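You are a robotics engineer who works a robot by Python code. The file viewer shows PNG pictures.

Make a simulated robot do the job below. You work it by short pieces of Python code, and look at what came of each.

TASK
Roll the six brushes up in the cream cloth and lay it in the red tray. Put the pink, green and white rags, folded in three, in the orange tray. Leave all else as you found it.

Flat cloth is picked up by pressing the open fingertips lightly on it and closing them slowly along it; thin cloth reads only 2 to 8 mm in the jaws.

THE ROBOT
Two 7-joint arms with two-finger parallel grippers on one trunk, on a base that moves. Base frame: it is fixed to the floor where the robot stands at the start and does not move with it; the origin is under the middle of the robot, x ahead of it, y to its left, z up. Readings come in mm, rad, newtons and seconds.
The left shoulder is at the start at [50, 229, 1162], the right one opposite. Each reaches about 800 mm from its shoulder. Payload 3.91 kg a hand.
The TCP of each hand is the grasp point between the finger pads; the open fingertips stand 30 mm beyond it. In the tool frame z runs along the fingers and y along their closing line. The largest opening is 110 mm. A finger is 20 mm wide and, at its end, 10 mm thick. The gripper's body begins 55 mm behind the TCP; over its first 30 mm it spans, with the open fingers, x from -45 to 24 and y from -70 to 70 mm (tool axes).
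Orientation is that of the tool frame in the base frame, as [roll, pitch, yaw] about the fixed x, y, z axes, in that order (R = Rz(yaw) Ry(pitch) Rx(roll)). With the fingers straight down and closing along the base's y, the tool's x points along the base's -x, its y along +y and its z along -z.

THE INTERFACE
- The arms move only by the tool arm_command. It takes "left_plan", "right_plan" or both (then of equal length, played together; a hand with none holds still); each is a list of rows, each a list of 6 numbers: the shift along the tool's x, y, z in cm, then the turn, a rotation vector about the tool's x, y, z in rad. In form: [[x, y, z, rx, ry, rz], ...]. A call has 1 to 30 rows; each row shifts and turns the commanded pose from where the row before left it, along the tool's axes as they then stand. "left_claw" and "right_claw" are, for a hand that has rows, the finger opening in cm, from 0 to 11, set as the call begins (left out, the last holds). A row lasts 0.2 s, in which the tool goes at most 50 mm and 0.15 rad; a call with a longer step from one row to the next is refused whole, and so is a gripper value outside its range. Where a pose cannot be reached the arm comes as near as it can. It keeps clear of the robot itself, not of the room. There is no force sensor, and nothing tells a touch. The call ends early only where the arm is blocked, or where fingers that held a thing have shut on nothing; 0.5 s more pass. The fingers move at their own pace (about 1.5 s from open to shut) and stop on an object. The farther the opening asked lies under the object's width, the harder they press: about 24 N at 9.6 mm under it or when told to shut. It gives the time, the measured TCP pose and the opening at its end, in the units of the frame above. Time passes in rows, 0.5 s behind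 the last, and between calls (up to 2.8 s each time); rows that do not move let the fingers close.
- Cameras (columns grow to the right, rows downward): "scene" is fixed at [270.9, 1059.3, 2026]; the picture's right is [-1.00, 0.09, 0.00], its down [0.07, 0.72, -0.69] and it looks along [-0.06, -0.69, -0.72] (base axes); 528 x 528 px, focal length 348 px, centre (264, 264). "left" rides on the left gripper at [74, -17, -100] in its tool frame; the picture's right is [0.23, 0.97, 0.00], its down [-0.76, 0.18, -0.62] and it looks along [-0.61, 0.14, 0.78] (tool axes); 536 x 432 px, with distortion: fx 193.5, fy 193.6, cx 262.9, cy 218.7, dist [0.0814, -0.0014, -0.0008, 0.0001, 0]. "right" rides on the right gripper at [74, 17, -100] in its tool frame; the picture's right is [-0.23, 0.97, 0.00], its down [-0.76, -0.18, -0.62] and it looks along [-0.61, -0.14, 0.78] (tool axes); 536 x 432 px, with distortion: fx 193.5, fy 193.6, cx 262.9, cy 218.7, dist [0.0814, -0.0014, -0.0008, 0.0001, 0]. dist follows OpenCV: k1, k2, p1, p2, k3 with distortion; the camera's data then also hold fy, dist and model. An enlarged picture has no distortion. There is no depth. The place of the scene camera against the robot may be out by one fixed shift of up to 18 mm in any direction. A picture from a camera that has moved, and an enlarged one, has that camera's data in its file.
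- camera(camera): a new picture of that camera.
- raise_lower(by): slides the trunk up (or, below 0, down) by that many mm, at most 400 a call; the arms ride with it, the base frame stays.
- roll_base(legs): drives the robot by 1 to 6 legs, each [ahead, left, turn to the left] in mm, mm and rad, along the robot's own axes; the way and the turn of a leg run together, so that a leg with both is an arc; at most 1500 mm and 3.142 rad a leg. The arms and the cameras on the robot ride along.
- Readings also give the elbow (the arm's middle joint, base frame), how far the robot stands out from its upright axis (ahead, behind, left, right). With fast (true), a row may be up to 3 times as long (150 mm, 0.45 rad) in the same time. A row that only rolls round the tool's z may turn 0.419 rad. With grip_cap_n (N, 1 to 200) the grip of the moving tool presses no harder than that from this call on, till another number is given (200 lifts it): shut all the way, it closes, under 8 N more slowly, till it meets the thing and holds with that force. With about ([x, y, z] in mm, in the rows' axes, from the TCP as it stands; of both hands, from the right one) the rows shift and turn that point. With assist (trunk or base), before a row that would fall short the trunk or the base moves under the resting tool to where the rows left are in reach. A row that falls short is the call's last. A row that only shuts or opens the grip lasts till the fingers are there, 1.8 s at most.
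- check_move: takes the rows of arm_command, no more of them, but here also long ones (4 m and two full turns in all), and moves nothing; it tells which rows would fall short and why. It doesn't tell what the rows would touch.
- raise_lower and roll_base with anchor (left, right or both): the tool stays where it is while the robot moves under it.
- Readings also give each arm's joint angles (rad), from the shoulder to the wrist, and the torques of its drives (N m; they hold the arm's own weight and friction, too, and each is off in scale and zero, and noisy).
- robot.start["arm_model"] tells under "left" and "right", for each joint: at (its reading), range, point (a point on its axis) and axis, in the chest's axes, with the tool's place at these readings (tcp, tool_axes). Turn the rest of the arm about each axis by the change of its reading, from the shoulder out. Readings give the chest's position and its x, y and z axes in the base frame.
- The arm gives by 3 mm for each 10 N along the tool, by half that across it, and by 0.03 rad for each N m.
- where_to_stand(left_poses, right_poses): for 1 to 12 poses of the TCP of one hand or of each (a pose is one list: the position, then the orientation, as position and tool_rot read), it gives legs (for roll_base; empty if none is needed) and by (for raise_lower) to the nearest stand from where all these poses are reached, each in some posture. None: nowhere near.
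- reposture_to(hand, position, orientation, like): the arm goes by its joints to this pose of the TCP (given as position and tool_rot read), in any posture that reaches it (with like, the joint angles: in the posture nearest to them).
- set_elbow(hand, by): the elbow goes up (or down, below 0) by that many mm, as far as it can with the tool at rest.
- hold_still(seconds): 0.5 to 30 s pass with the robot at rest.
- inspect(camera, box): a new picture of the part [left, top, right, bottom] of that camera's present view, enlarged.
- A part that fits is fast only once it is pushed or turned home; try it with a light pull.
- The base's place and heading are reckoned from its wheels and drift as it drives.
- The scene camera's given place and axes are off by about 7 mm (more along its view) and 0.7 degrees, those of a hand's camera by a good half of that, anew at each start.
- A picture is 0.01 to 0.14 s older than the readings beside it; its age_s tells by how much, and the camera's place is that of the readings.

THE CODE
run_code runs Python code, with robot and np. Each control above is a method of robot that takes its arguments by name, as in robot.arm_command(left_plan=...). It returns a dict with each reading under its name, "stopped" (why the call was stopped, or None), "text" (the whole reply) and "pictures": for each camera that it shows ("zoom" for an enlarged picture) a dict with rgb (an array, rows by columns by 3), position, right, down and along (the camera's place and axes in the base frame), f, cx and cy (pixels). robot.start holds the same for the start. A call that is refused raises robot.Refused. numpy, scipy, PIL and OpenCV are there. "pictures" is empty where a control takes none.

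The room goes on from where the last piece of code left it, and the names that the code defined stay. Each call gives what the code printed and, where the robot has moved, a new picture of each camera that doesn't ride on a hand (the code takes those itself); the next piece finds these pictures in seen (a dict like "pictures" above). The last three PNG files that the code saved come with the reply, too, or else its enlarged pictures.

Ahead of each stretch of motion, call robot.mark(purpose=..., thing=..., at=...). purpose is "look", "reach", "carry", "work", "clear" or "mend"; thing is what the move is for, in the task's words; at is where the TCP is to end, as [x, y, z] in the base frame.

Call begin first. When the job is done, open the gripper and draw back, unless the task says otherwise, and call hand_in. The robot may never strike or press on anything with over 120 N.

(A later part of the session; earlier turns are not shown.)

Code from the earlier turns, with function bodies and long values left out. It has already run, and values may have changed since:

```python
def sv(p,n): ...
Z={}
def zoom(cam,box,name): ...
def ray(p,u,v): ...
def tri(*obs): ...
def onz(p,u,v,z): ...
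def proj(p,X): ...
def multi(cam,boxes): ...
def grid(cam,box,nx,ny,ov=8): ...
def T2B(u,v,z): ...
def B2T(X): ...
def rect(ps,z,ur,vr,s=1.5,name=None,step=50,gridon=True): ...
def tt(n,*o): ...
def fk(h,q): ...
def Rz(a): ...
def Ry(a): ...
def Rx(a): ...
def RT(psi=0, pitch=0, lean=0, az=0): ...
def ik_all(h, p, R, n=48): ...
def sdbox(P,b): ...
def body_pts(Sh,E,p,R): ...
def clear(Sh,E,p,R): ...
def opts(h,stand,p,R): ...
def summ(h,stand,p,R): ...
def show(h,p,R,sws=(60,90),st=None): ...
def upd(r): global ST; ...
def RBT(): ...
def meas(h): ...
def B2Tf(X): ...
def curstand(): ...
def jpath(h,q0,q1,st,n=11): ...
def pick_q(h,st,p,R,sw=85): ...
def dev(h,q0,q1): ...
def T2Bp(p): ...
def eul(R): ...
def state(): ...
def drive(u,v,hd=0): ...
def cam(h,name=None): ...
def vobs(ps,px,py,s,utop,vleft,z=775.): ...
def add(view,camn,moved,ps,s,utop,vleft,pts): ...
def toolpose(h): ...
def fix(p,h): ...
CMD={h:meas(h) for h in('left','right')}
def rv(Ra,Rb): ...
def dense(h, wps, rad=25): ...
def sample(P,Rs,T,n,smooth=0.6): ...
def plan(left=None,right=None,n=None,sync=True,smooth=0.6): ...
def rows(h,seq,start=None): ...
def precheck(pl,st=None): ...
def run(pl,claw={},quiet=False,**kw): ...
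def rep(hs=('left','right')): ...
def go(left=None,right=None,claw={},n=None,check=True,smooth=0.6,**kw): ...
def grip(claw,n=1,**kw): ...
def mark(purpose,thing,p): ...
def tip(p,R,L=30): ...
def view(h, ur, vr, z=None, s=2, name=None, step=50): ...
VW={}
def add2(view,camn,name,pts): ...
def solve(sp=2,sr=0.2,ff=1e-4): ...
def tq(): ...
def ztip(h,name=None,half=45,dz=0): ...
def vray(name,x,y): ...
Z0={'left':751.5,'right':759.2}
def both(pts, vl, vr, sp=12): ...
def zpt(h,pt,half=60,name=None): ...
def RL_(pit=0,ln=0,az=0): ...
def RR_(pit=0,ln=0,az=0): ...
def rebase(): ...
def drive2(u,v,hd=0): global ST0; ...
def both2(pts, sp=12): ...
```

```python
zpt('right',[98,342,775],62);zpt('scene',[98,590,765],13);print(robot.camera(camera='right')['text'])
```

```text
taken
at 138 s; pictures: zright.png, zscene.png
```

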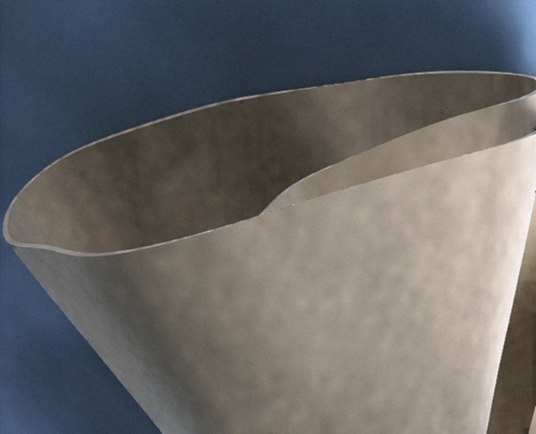

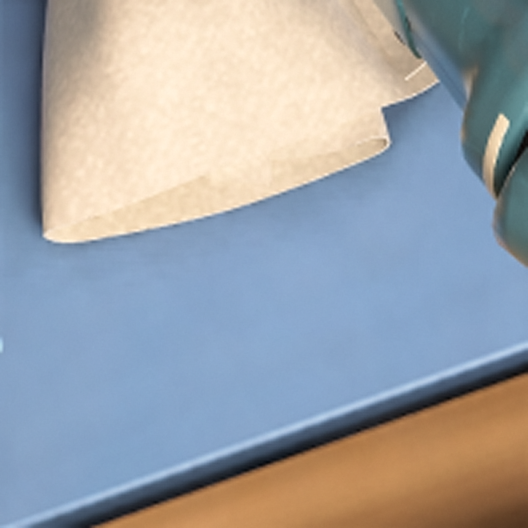

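```python
zpt('left',[68,505,756],38);zpt('right',[62,400,765],45);
```

```text
at 138 s; pictures: zleft.png, zright.png
```

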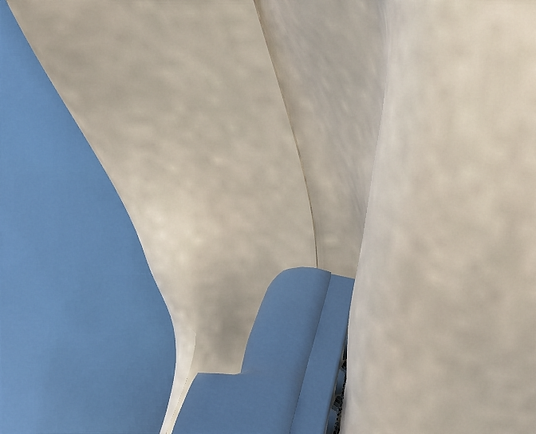

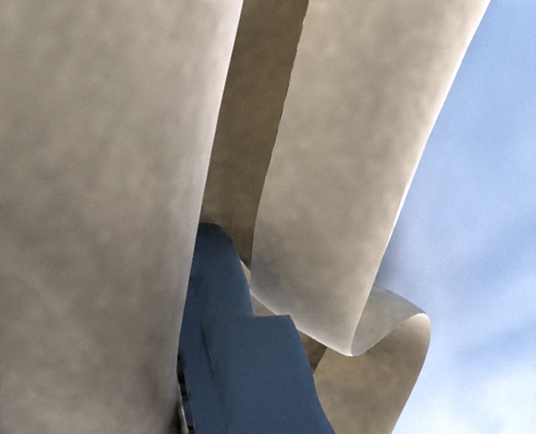

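```python
mark('work','roll',[140,490,840])
grip({'left':32,'right':32},n=3,grip_cap_n=12)
def rollpose(u,h,pit=0,dv=0,sp=10,lnl=7,lnr=13,az=0):
    return dict(left=tip([u-2,488+dv,753.5+h],RL_(pit,lnl,-1))+(sp,),right=tip([u,408+dv,764.5+h],RR_(pit,lnr))+(sp,))
def rollgo(poses,**kw):
    return go(left=[p['left'] for p in poses],right=[p['right'] for p in poses],**kw)
rollgo([rollpose(101,12,sp=4),rollpose(120,40,4,sp=8),rollpose(135,60,10,sp=8)])
view('left',(20,270),(380,640),810,3);view('right',(20,270),(290,560),820,3);zoom('scene',[175,310,240,390],'s');
```

```text
t138.7 left [ 98.6 490.4 784.9] err [ 1.5 -1.2  1.6] [-0.2 -0.1  0.1] w 32.0 q [ 0.88  0.64 -1.36  1.87  1.04 -1.4  -0.42] Ez 1000 zc 1162
 t138.7 right [ 98.  401.3 794.6] err [-1.   0.   0.9] [0.  0.1 0.1] w 32.0 q [ 1.25  0.33 -1.79  1.72  1.24 -1.09 -0.13] Ez 1064 zc 1162
left 10 rows; min clearance (35, 'shelf', 9, 70) min margin 0.53 end q [ 0.93  0.66 -1.28  1.98  0.95 -1.47 -0.37]
right 10 rows; min clearance (27, 'shelf', 9, 90) min margin 0.70 end q [ 1.36  0.36 -1.74  1.81  1.15 -1.14 -0.05]
STOPPED stopped in row 3 (left hand): the held thing left the tool; the commanded pose is now the measured one
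clock: 139.4
left_position: [437.5, 368.5, 792.2]
left_tool_rot: [3.14, 0.124, 1.803]
left_gripper_width: 31.6
left_joint angles: [0.892, 0.644, -1.354, 1.881, 1.047, -1.419, -0.405]
left_joint torques: [10.62, 1.8, 6.15, 2.72, 0.15, -0.05, -0.1]
left_elbow: [241.1, 622.8, 1003.1]
right_position: [460.8, 283.2, 802.0]
right_tool_rot: [3.14, 0.227, -1.312]
right_gripper_width: 32.0
right_joint angles: [1.262, 0.335, -1.777, 1.723, 1.257, -1.098, -0.127]
right_joint torques: [15.77, -0.32, 4.31, 3.11, -0.07, 0.11, -0.01]
right_elbow: [493.8, -46.9, 1066.9]
left joints allow a turn about the tool
 t139.4 left [ 99.2 490.4 792.2] err [-28.7  -1.4 -50.6] [ 0.1  9.9 -0.4] w 31.6 q [ 0.89  0.64 -1.35  1.88  1.05 -1.42 -0.41] Ez 1003 zc 1162
 t139.4 right [100.1 402.  802. ] err [-29.8   0.7 -51.3] [-0.  10.1  0.1] w 32.0 q [ 1.26  0.34 -1.78  1.72  1.26 -1.1  -0.13] Ez 1067 zc 1162
s (528, 528, 3) {'position': array([ 270.9, 1059.3, 2026. ]), 'right': array([-1.  ,  0.09,  0.  ]), 'down': array([ 0.07,  0.72, -0.69]), 'along': array([-0.06, -0.69, -0.72]), 'f': 2296.5, 'cx': 636.9, 'cy': -303.6, 'age_s': 0.1}
at 140 s; pictures: scene, vleft.png, vright.png, s.png
```

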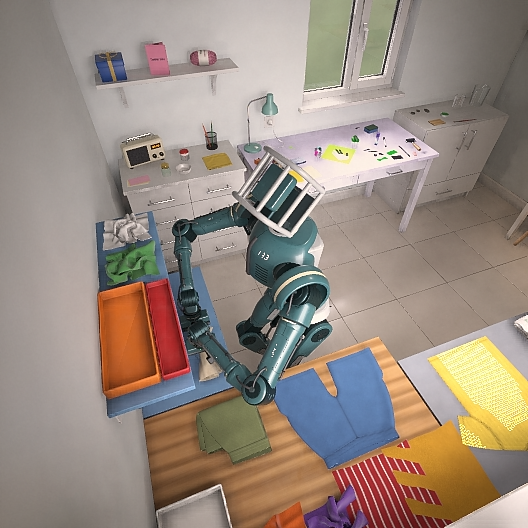

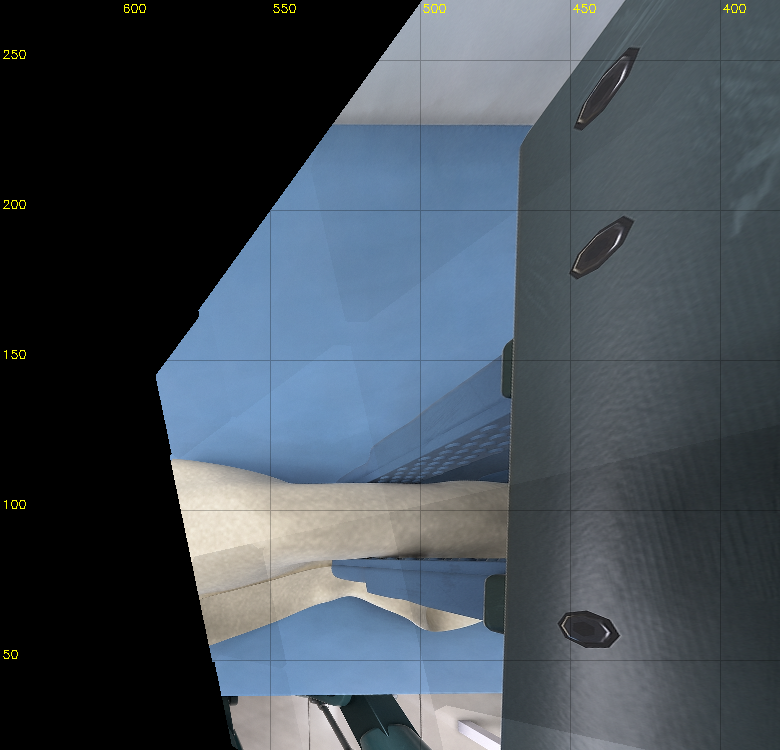

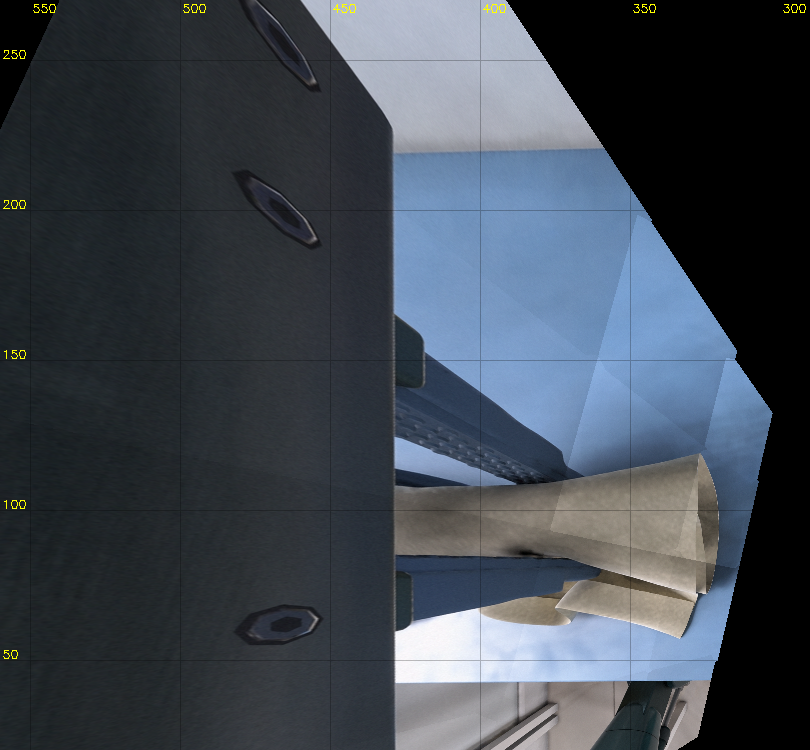

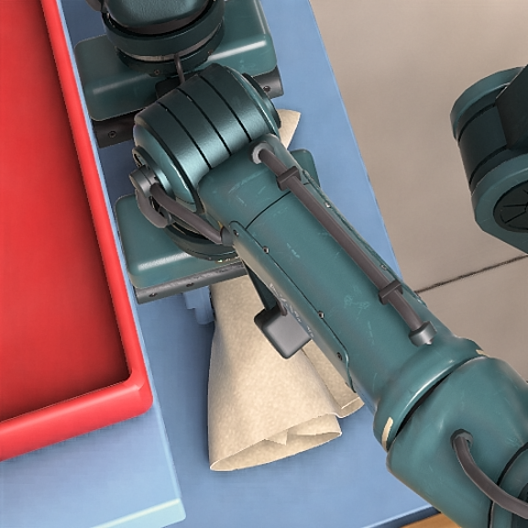

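```python
def run(pl,claw={},quiet=False,**kw):
    n=len(next(iter(pl.values())))
    for a in range(0,n,30):
        args=dict(kw)
        for h,seq in pl.items():
            args[h+'_plan']=rows(h,seq[a:a+30])
            if h in claw and a==0: args[h+'_claw']=claw[h]/10
        r=upd(robot.arm_command(**args))
        for h,seq in pl.items(): CMD[h]=seq[a:a+30][-1]
        if r['stopped']:
            print('STOPPED',r['stopped'])
            for h in pl: CMD[h]=meas(h)
            break
    if not quiet: rep(pl.keys())
    return r
for h in CMD: CMD[h]=meas(h)
zpt('scene',[98,585,770],13,'a')
mark('mend','roll',[99,490,785])
rollgo([rollpose(100,0.5,sp=5)],check=False)
grip({'left':12,'right':12},n=5,grip_cap_n=10)
zpt('scene',[98,560,775],22);view('right',(0,250),(290,560),785,3);
```

```text
t140.7 left [ 97.7 491.5 785.1] err [-0.3 -0.2  1.3] [-0.2 -0.1  0. ] w 32.0 q [ 0.88  0.65 -1.36  1.87  1.03 -1.4  -0.41] Ez 1000 zc 1162
 t140.7 right [100.1 400.5 794.3] err [ 0.1 -0.7  0.1] [-0.1  0.1  0.1] w 32.0 q [ 1.25  0.33 -1.78  1.71  1.25 -1.09 -0.14] Ez 1063 zc 1162
 t142.3 left [ 97.8 491.6 785.2] err [-0.2 -0.1  1.4] [-0.1 -0.   0.2] w 31.3 q [ 0.88  0.64 -1.36  1.87  1.04 -1.41 -0.4 ] Ez 1000 zc 1162
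 t142.3 right [ 99.4 401.2 795.2] err [-0.6 -0.   1. ] [ 0.   0.2 -0.1] w 28.6 q [ 1.25  0.34 -1.78  1.71  1.25 -1.09 -0.13] Ez 1063 zc 1162
at 142 s; pictures: scene, a.png, zscene.png, vright.png
```

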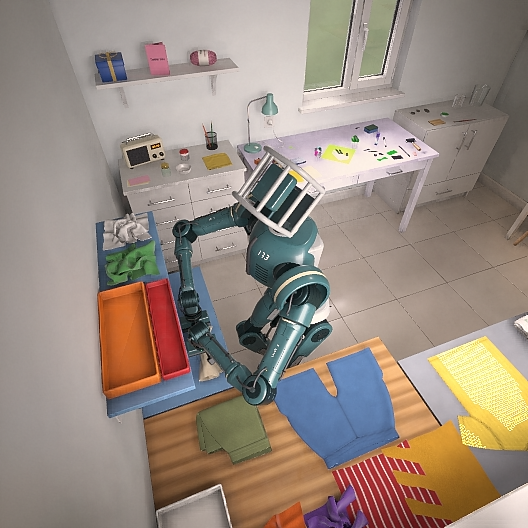

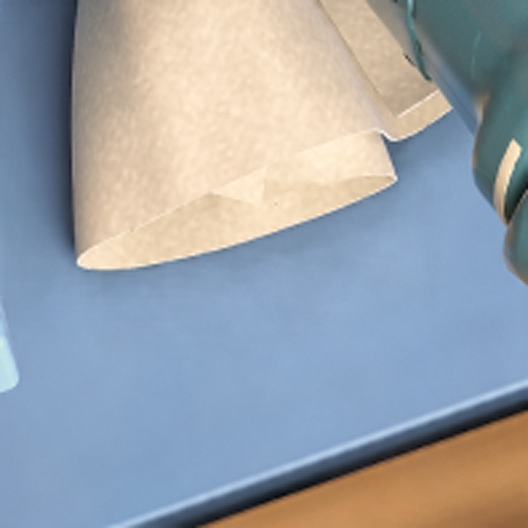

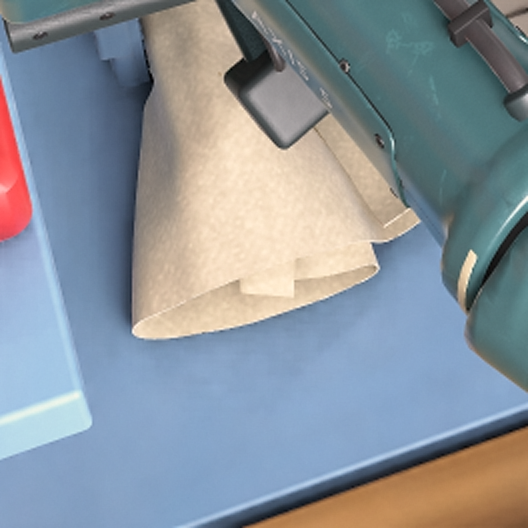

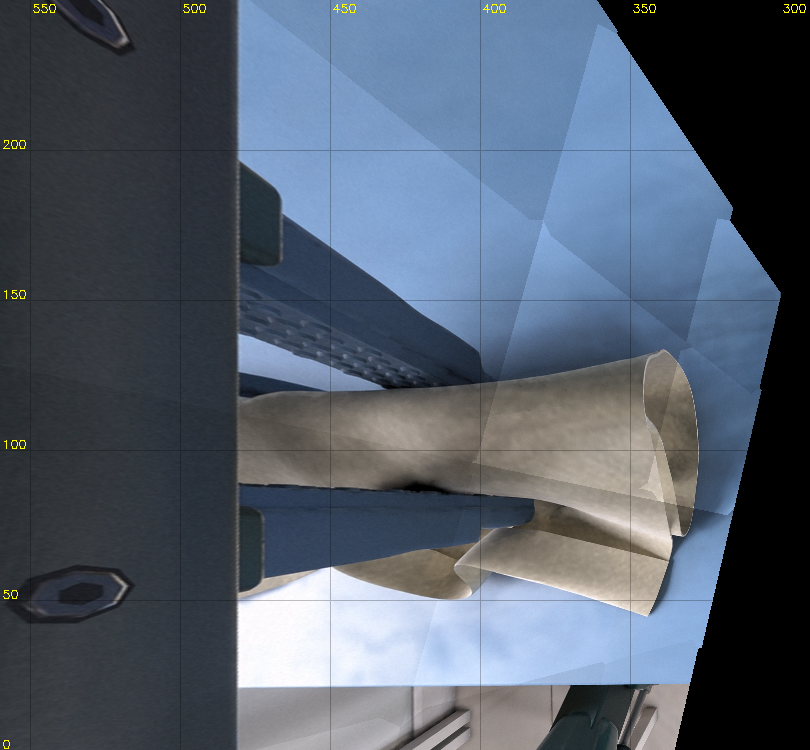

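```python
mark('work','roll',[130,492,843])
rollgo([rollpose(101,12,sp=4),rollpose(118,40,4,sp=8),rollpose(133,62,10,sp=8)],check=False)
view('left',(20,270),(380,640),810,3);view('right',(20,270),(290,560),820,3);zoom('scene',[175,310,240,390],'s');
```

```text
t144.9 left [125.7 491.9 844.7] err [-0.2  0.1 -0.1] [0.  0.1 0.4] w 17.3 q [ 0.96  0.67 -1.31  1.99  0.97 -1.46 -0.34] Ez 1021 zc 1162
 t144.9 right [127.4 401.5 855.9] err [-0.6  0.3  0.6] [-0.2  0.1  0.4] w 17.7 q [ 1.36  0.36 -1.74  1.82  1.15 -1.16 -0.05] Ez 1097 zc 1162
s (528, 528, 3) {'position': array([ 270.9, 1059.3, 2026. ]), 'right': array([-1.  ,  0.09,  0.  ]), 'down': array([ 0.07,  0.72, -0.69]), 'along': array([-0.06, -0.69, -0.72]), 'f': 2296.5, 'cx': 636.9, 'cy': -303.6, 'age_s': 0.096}
at 145 s; pictures: scene, vleft.png, vright.png, s.png
```

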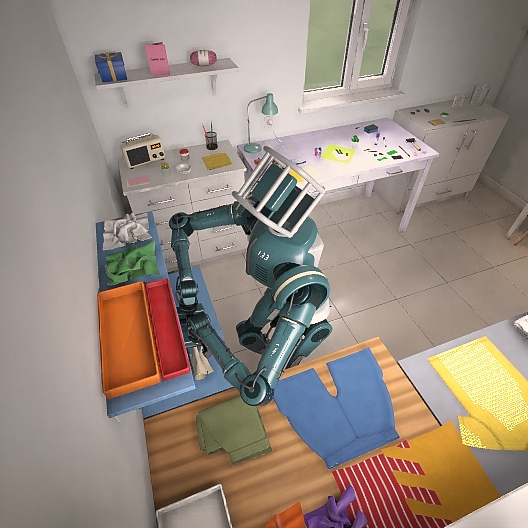

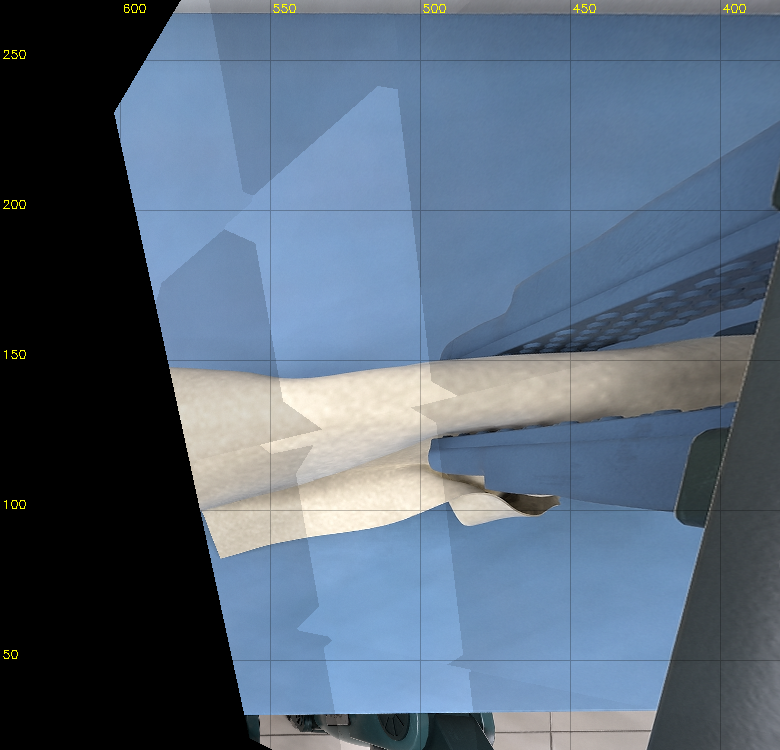

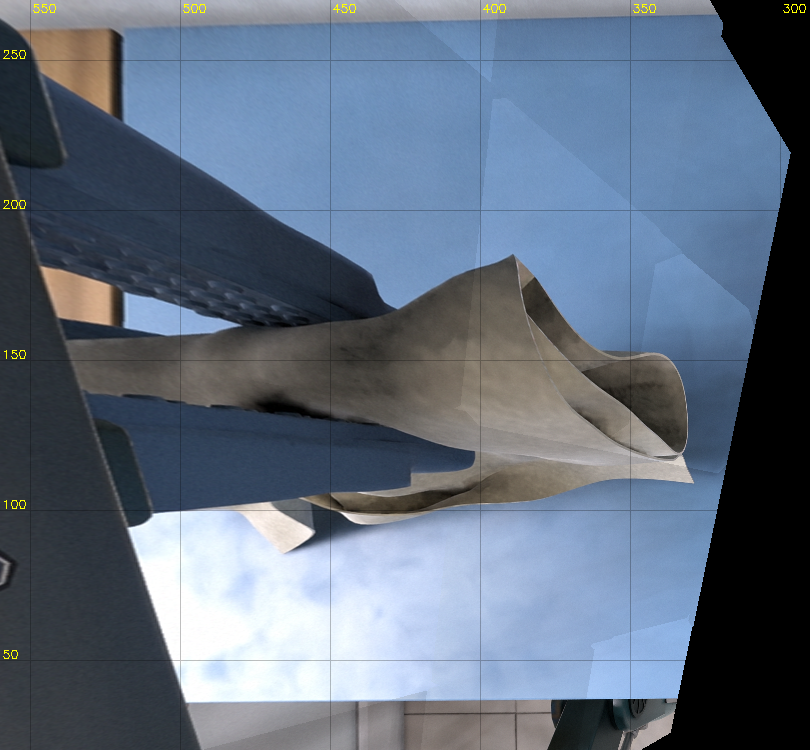

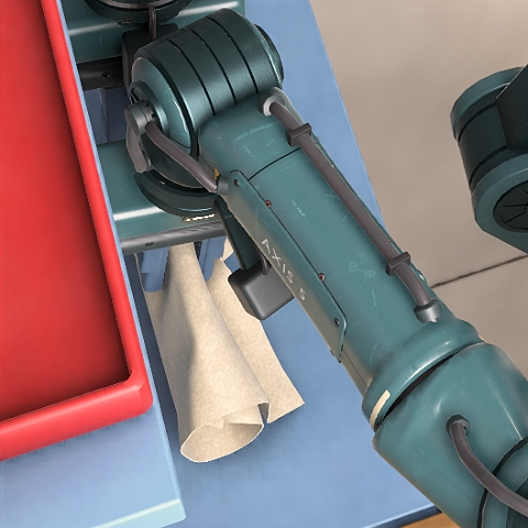

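```python
zpt('scene',[120,540,800],24);zpt('right',[130,360,815],75);zpt('left',[110,520,800],90);
```

```text
at 145 s; pictures: zscene.png, zright.png, zleft.png
```

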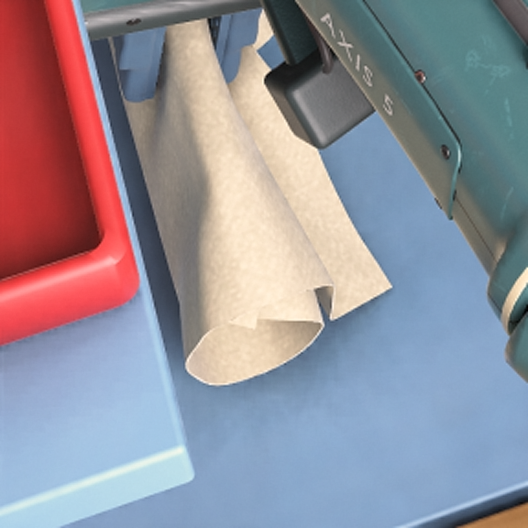

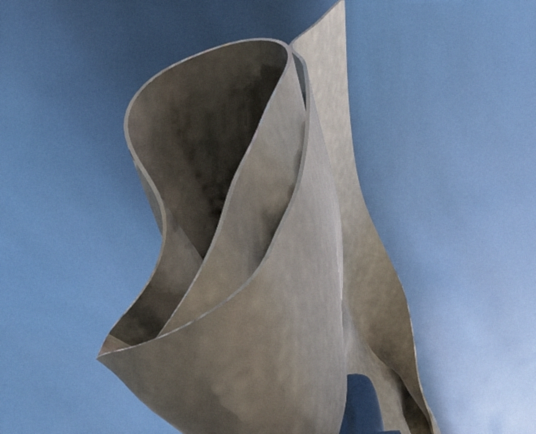

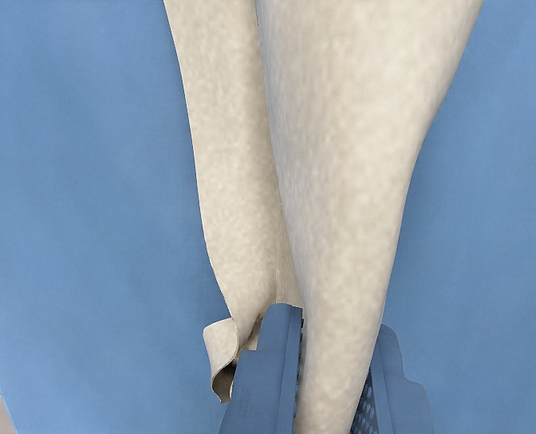

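```python
ps,z,ur,vr,s,raw=VW['vleft'];print(B2T(ps[0]['position']),B2T(VW['vright'][0][0]['position']))
tt('outer corner left',(Z['zscene'],392,289),vray('vleft',221,558))
tt('wrinkle',(Z['zleft'],204,328),(Z['zscene'],268,70))
tt('wrinkle2',vray('vleft',465,525),vray('vright',283,552))
for n,(x,y) in dict(bot=(228,385),far=(186,362),near=(323,325),top=(245,318),outer=(332,287),outerlow=(332,320)).items():
    o,d=ray(Z['zscene'],x,y);o=B2Tf(o);d=RBT().T@d;print(n,[(o+d*(v-o[1])/d[1]).round() for v in(585,595)])
for n,(x,y) in dict(bot=(270,40),farlow=(126,115),top=(98,357),near=(305,120),corner=(344,0)).items():
    o,d=ray(Z['zright'],x,y);o=B2Tf(o);d=RBT().T@d;print(n,[(o+d*(v-o[1])/d[1]).round() for v in(335,342,350)])
```

```text
[ 95.2 578.5 931.6] [ 96.7 307.  933.4]
outer corner left [402.8 437.5 806.7] T [ 83.1 565.9 806.7] [0.6, 0.6]
wrinkle [454.8 300.9 724.8] T [ 98.8 420.6 724.8] [3.9, 3.9]
wrinkle2 [430.5 358.9 807.7] T [ 90.  482.9 807.7] [5.1, 5.1]
bot [array([142., 585., 816.]), array([142., 595., 835.])]
far [array([153., 585., 840.]), array([152., 595., 859.])]
near [array([108., 585., 835.]), array([108., 595., 854.])]
top [array([131., 585., 856.]), array([131., 595., 875.])]
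outer [array([102., 585., 858.]), array([102., 595., 877.])]
outerlow [array([105., 585., 836.]), array([105., 595., 855.])]
bot [array([125., 335., 804.]), array([132., 342., 772.]), array([140., 350., 735.])]
farlow [array([146., 335., 828.]), array([159., 342., 802.]), array([173., 350., 772.])]
top [array([127., 335., 894.]), array([134., 342., 885.]), array([143., 350., 874.])]
near [array([113., 335., 847.]), array([117., 342., 825.]), array([122., 350., 801.])]
corner [array([112., 335., 789.]), array([116., 342., 752.]), array([121., 350., 711.])]
at 145 s; pictures: none, as the robot has not moved
```

```python
mark('work','roll',[183,490,787])
rollgo([rollpose(150,36,4,sp=8),rollpose(180,20,0,sp=8)],check=True)
view('left',(70,270),(380,640),770,3,'a')
rollgo([rollpose(184,14,0,sp=6),rollpose(185,3,0,sp=6)],claw={'left':38,'right':38},check=False)
view('left',(70,270),(380,640),765,3);view('right',(70,270),(290,560),772,3);
```

```text
left 9 rows; min clearance (34, 'shelf', 0, 70) min margin 0.54 end q [ 0.97  0.53 -1.28  1.59  1.13 -1.44 -0.6 ]
right 9 rows; min clearance (19, 'shelf', 8, 90) min margin 0.67 end q [ 1.3   0.26 -1.72  1.42  1.43 -1.11 -0.4 ]
 t147.5 left [178.1 492.1 803.5] err [0.  0.5 0.2] [-0.3 -0.1  0.2] w 17.0 q [ 0.98  0.54 -1.29  1.59  1.14 -1.43 -0.59] Ez 1013 zc 1162
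 t147.5 right [179.1 401.4 814.4] err [-0.9  0.1  0.7] [ 0.2 -0.4  0. ] w 17.7 q [ 1.29  0.27 -1.71  1.43  1.41 -1.11 -0.4 ] Ez 1075 zc 1162
 t148.9 left [183.9 488.5 796.4] err [ 0.8 -3.1 10.1] [-0.8  0.2 -0.3] w 37.7 q [ 0.98  0.52 -1.29  1.54  1.15 -1.41 -0.63] Ez 1010 zc 1162
 t148.9 right [185.  401.  799.8] err [ 0.  -0.3  3.1] [-0.1 -0.2 -0. ] w 37.4 q [ 1.26  0.25 -1.71  1.37  1.41 -1.1  -0.43] Ez 1067 zc 1162
at 150 s; pictures: scene, a.png, vleft.png, vright.png
```

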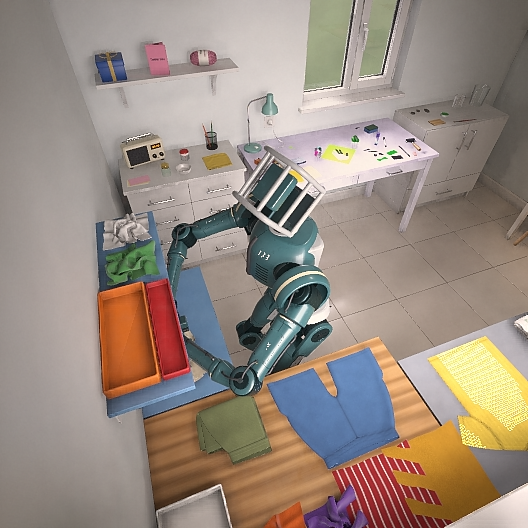

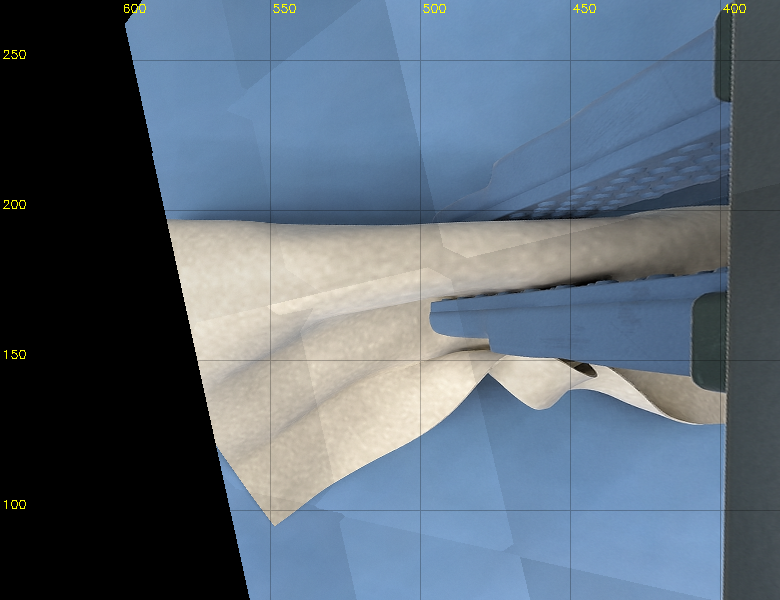

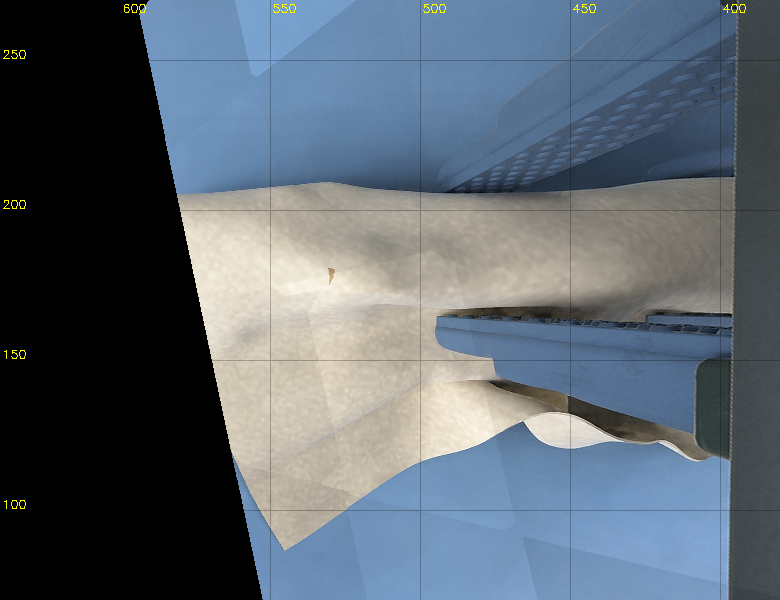

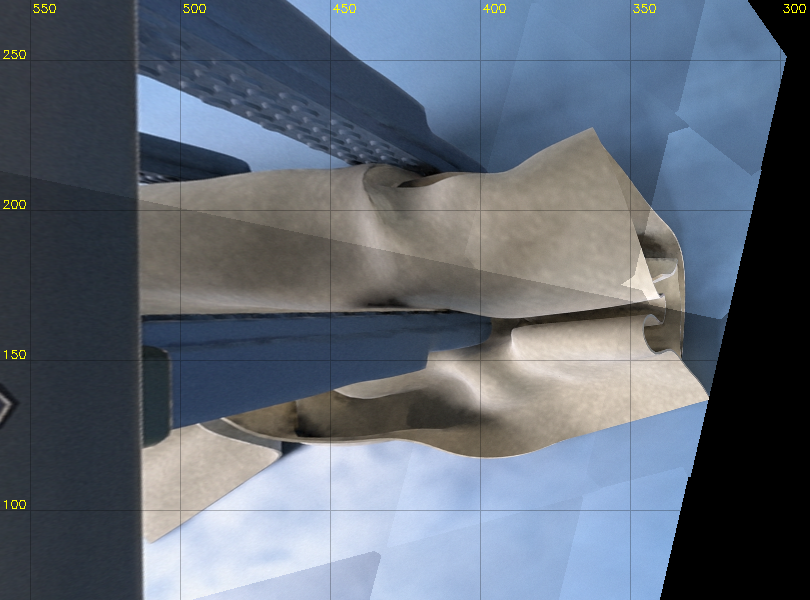

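```python
mark('mend','roll',[183,490,800])
go(left=[tip([183,488,768],RL_(0,7,-1))+(6,)],right=[tip([185,408,771.5],RR_(0,13))+(6,)],check=False)
cam('left','l1');cam('right','r1');zpt('left',[170,520,770],80);
```

```text
t151.0 left [182.  491.8 798.1] err [-1.1  0.2  0.3] [-0.3  0.  -0.3] w 38.1 q [ 0.98  0.53 -1.29  1.56  1.14 -1.42 -0.62] Ez 1011 zc 1162
 t151.0 right [185.2 401.3 801.2] err [0.2 0.1 0.5] [-0.3 -0.1  0.1] w 37.7 q [ 1.27  0.25 -1.71  1.38  1.41 -1.11 -0.43] Ez 1068 zc 1162
at 152 s; pictures: scene, l1.png, r1.png, zleft.png
```

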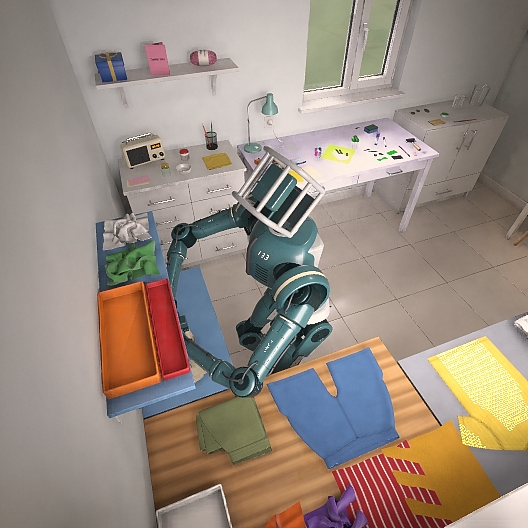

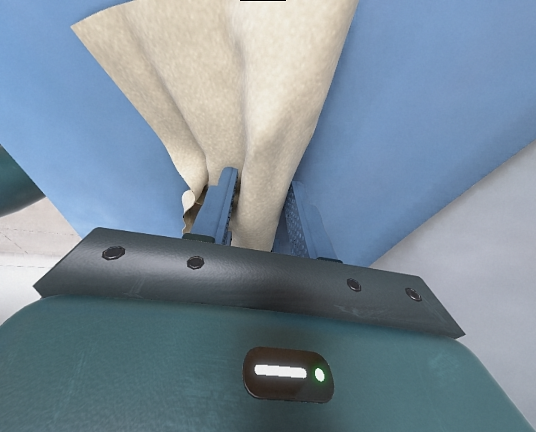

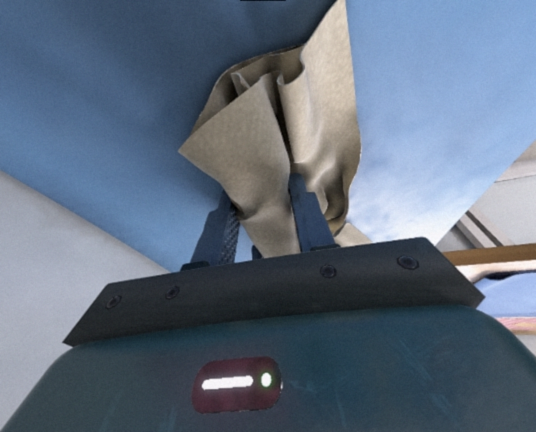

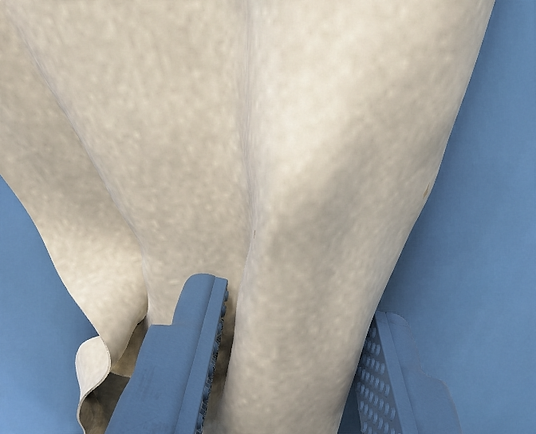

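```python
mark('mend','roll',[130,540,850])
grip({'left':56,'right':56},quiet=True,grip_cap_n=200)
go(left=[tip([180,492,805],RL_(6,7,-1))+(12,),tip([140,535,820],RL_(8,3))+(20,)],right=[tip([182,405,812],RR_(6,13))+(12,),tip([135,395,825],RR_(8,6))+(20,)])
view('left',(40,270),(380,640),762,3);view('right',(40,270),(290,560),770,3);zoom('scene',[175,310,240,390],'s');
```

```text
left 7 rows; min clearance (19, 'shelf', 5, 70) min margin 0.45 end q [ 0.91  0.73 -1.19  1.97  0.99 -1.56 -0.45]
right 7 rows; min clearance (9, 'shelf', 3, 90) min margin 0.67 end q [ 1.37  0.31 -1.73  1.77  1.2  -1.28 -0.06]
 t155.1 left [135.1 537.3 850.4] err [-0.8  0.7  0.7] [-0.2 -0.2  0. ] w 56.1 q [ 1.    0.76 -1.3   1.98  1.03 -1.49 -0.41] Ez 1038 zc 1162
 t155.1 right [130.7 391.7 855.5] err [-0.2 -0.2  1. ] [-0.1 -0.4  0.1] w 55.8 q [ 1.41  0.31 -1.77  1.77  1.22 -1.25 -0.05] Ez 1109 zc 1162
s (528, 528, 3) {'position': array([ 270.9, 1059.3, 2026. ]), 'right': array([-1.  ,  0.09,  0.  ]), 'down': array([ 0.07,  0.72, -0.69]), 'along': array([-0.06, -0.69, -0.72]), 'f': 2296.5, 'cx': 636.9, 'cy': -303.6, 'age_s': 0.08}
at 155 s; pictures: scene, vleft.png, vright.png, s.png
```

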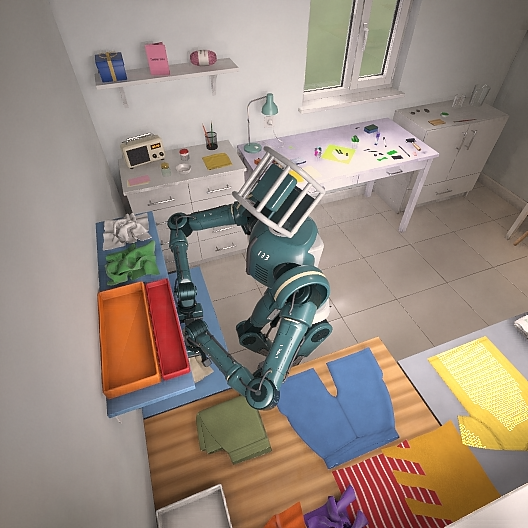

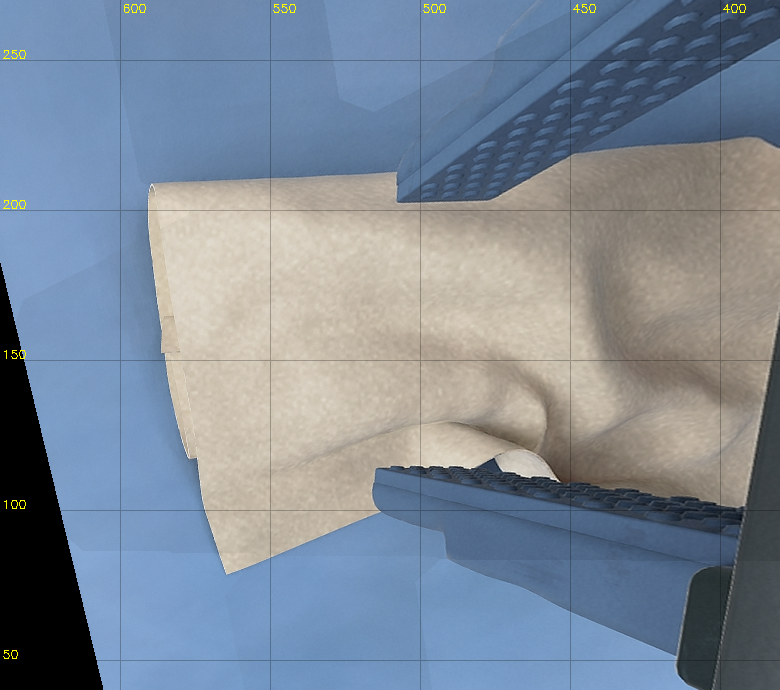

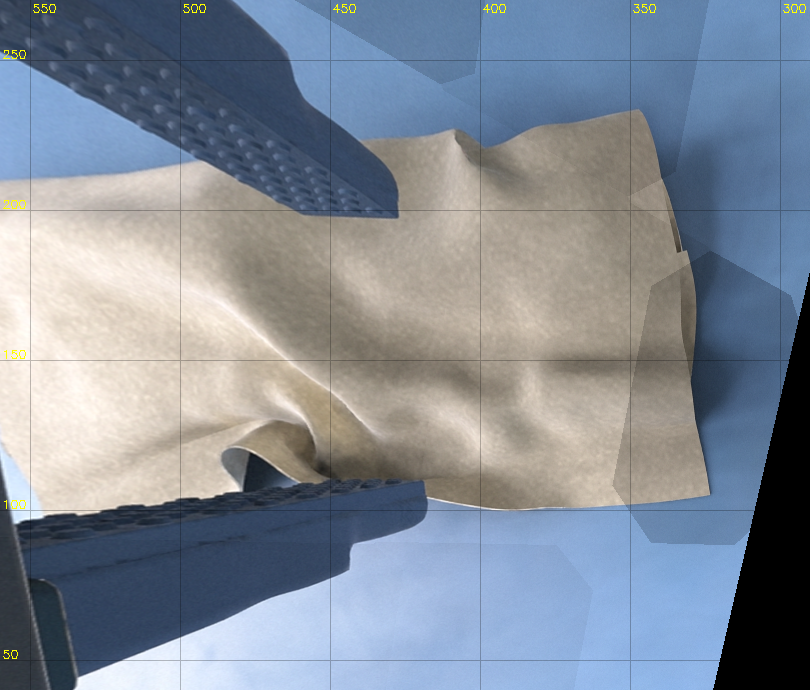

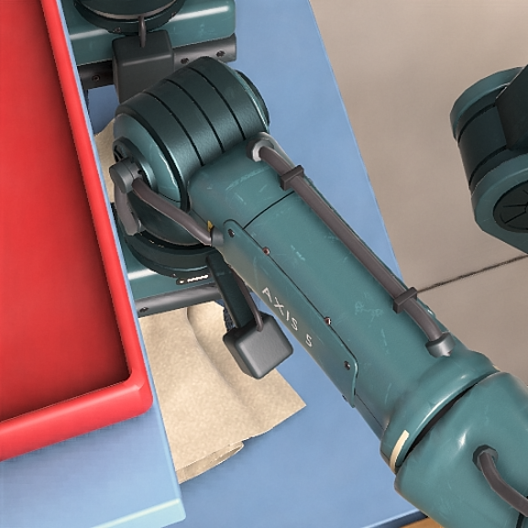

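```python
zpt('right',[120,465,770],40);zpt('left',[122,470,765],40);
print(B2T(Z['zleft']['position']),B2T(Z['zright']['position']))
```

```text
[105.  617.2 943.5] [ 99.9 307.7 944.4]
at 155 s; pictures: zright.png, zleft.png
```

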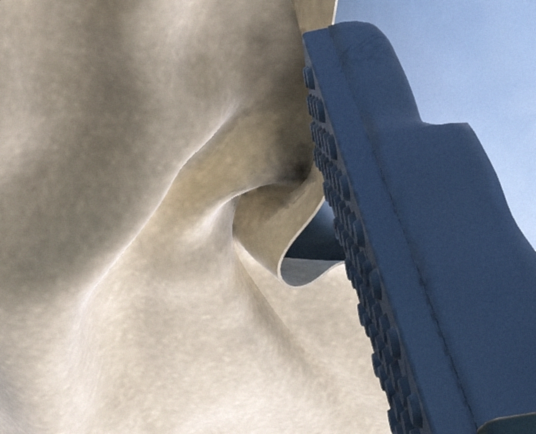

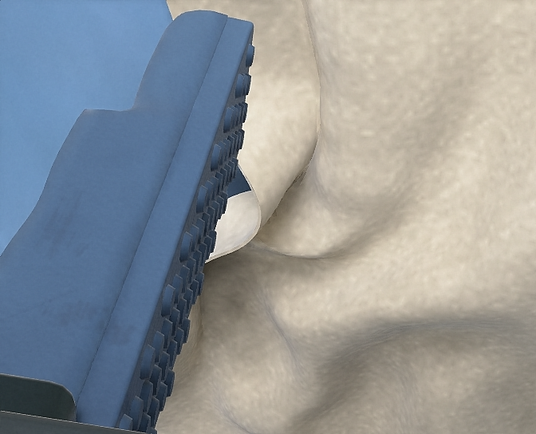

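```python
def Rpress(u,h,pit,v=462):
    # u,h: place of the fingertips' lower corner
    R=RT(0,pit);return tip(np.array([u,v,Z0['right']+h])-R[:,0]*10,R)
mark('mend','cream cloth',Rpress(112,0,38)[0])
go(left=[tip([150,600,822],RL_(4,0))+(25,),tip([165,650,815],RL_(0,0))+(25,)],right=[tip([115,410,815],RT(50,20))+(25,),Rpress(108,30,38)+(25,)],claw={'right':70,'left':108})
cam('right','r1');view('right',(40,270),(320,600),762,3);
```

```text
left 13 rows; min clearance (9, 'shelf', 5, 75) min margin 0.43 end q [ 0.91  0.9  -1.1   1.77  1.17 -1.58 -0.79]
right 13 rows; min clearance (21, 'shelf', 4, 90) min margin 0.37 end q [ 1.27 -0.03 -1.96  1.76  0.56 -1.54  2.01]
 t158.2 left [164.5 650.7 844.4] err [-0.5  0.7 -0.6] [ 0.1 -0.1 -0.1] w 108.1 q [ 1.02  0.93 -1.25  1.77  1.23 -1.5  -0.76] Ez 1062 zc 1162
 t158.2 right [ 97.4 461.7 818.6] err [ 0.  -0.3 -0.4] [-0.   0.2 -0.2] w 69.7 q [ 1.04  0.03 -1.76  1.76  0.37 -1.65  1.8 ] Ez 1003 zc 1162
at 158 s; pictures: scene, r1.png, vright.png
```

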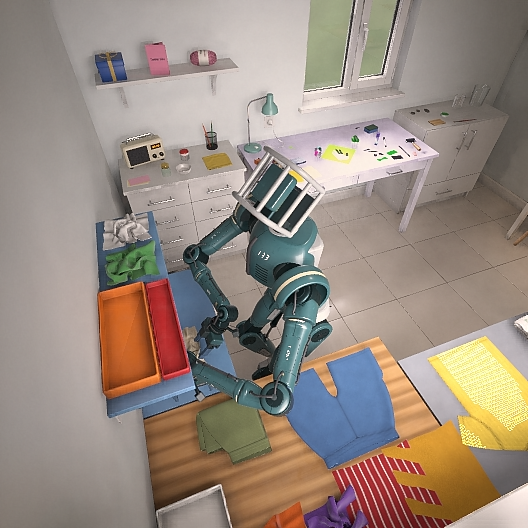

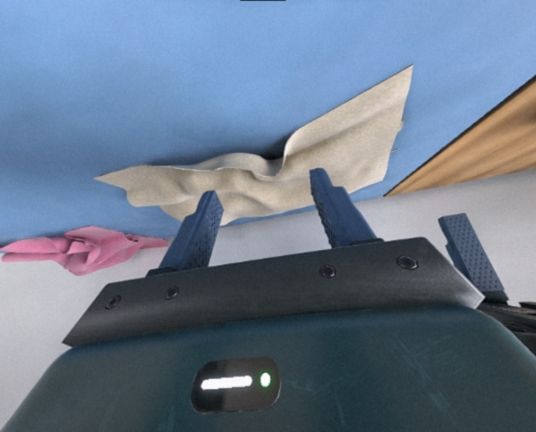

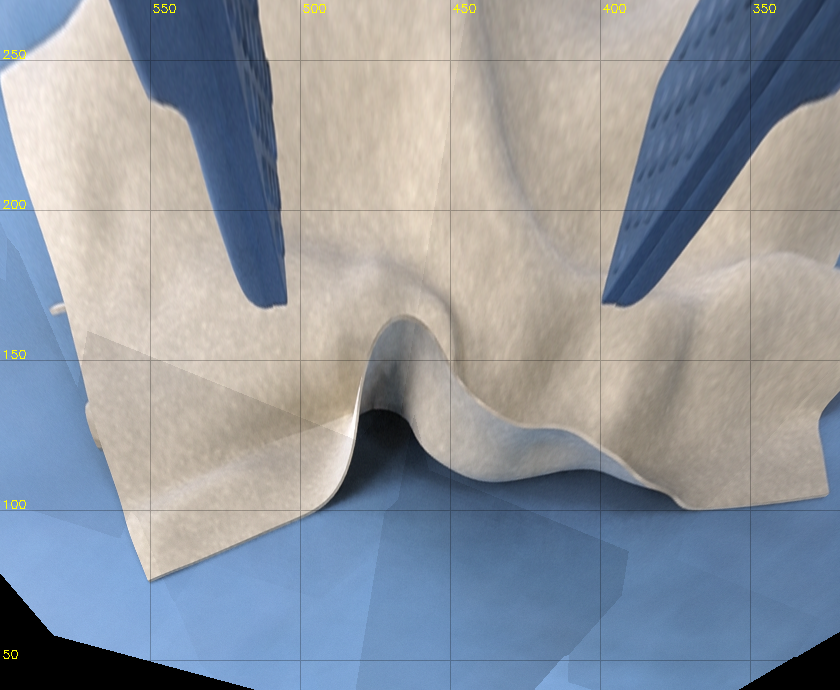

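```python
mark('work','cream cloth',Rpress(88,0,38)[0])
go(right=[Rpress(111,10,38)+(10,),Rpress(111,-1.5,38)+(6,)],check=False);tq()
view('right',(40,270),(320,600),762,3,'a')
```

```text
t159.4 right [100.9 462.4 789.2] err [0.4 0.4 1.7] [-0.2  0.  -0.1] w 69.7 q [ 1.    0.03 -1.79  1.69  0.32 -1.58  1.8 ] Ez 991 zc 1162
  tq {'left': [10.35, 3.7, 6.34, 2.02, -0.02, -0.2, 0.01], 'right': [10.56, -2.99, 2.69, 3.9, -0.28, 0.06, 0.2]}
at 159 s; pictures: scene, a.png
```

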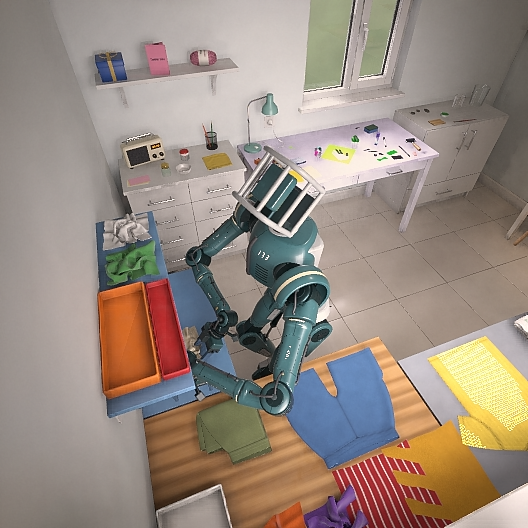

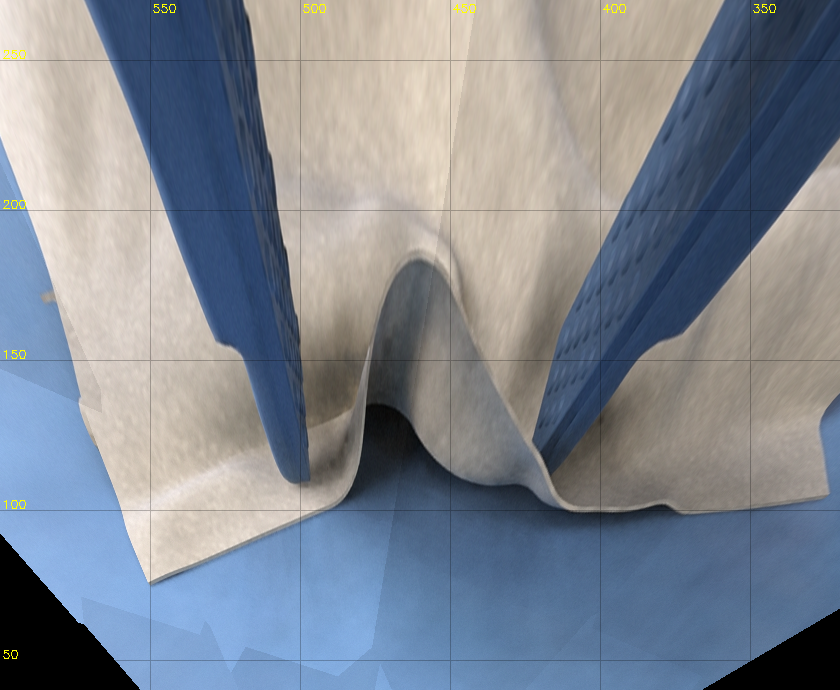

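```python
go(right=[Rpress(88,-2,38,469)+(4,)],claw={'right':98},check=False);tq()
view('right',(20,250),(320,620),762,3,'a');view('left',(20,250),(320,620),760,3);zoom('scene',[175,310,240,390],'s');
```

```text
t161.2 right [ 78.1 469.1 789.5] err [0.7 0.1 2.5] [-0.3 -0.5  0. ] w 97.6 q [ 0.98 -0.01 -1.82  1.71  0.3  -1.64  1.85] Ez 986 zc 1162
  tq {'left': [10.7, 3.59, 6.45, 1.7, -0.01, -0.19, -0.06], 'right': [9.04, -3.45, 2.69, 4.33, 0.03, 0.2, 0.09]}
s (528, 528, 3) {'position': array([ 270.9, 1059.3, 2026. ]), 'right': array([-1.  ,  0.09,  0.  ]), 'down': array([ 0.07,  0.72, -0.69]), 'along': array([-0.06, -0.69, -0.72]), 'f': 2296.5, 'cx': 636.9, 'cy': -303.6, 'age_s': 0.101}
at 165 s; pictures: scene, a.png, vleft.png, s.png
```

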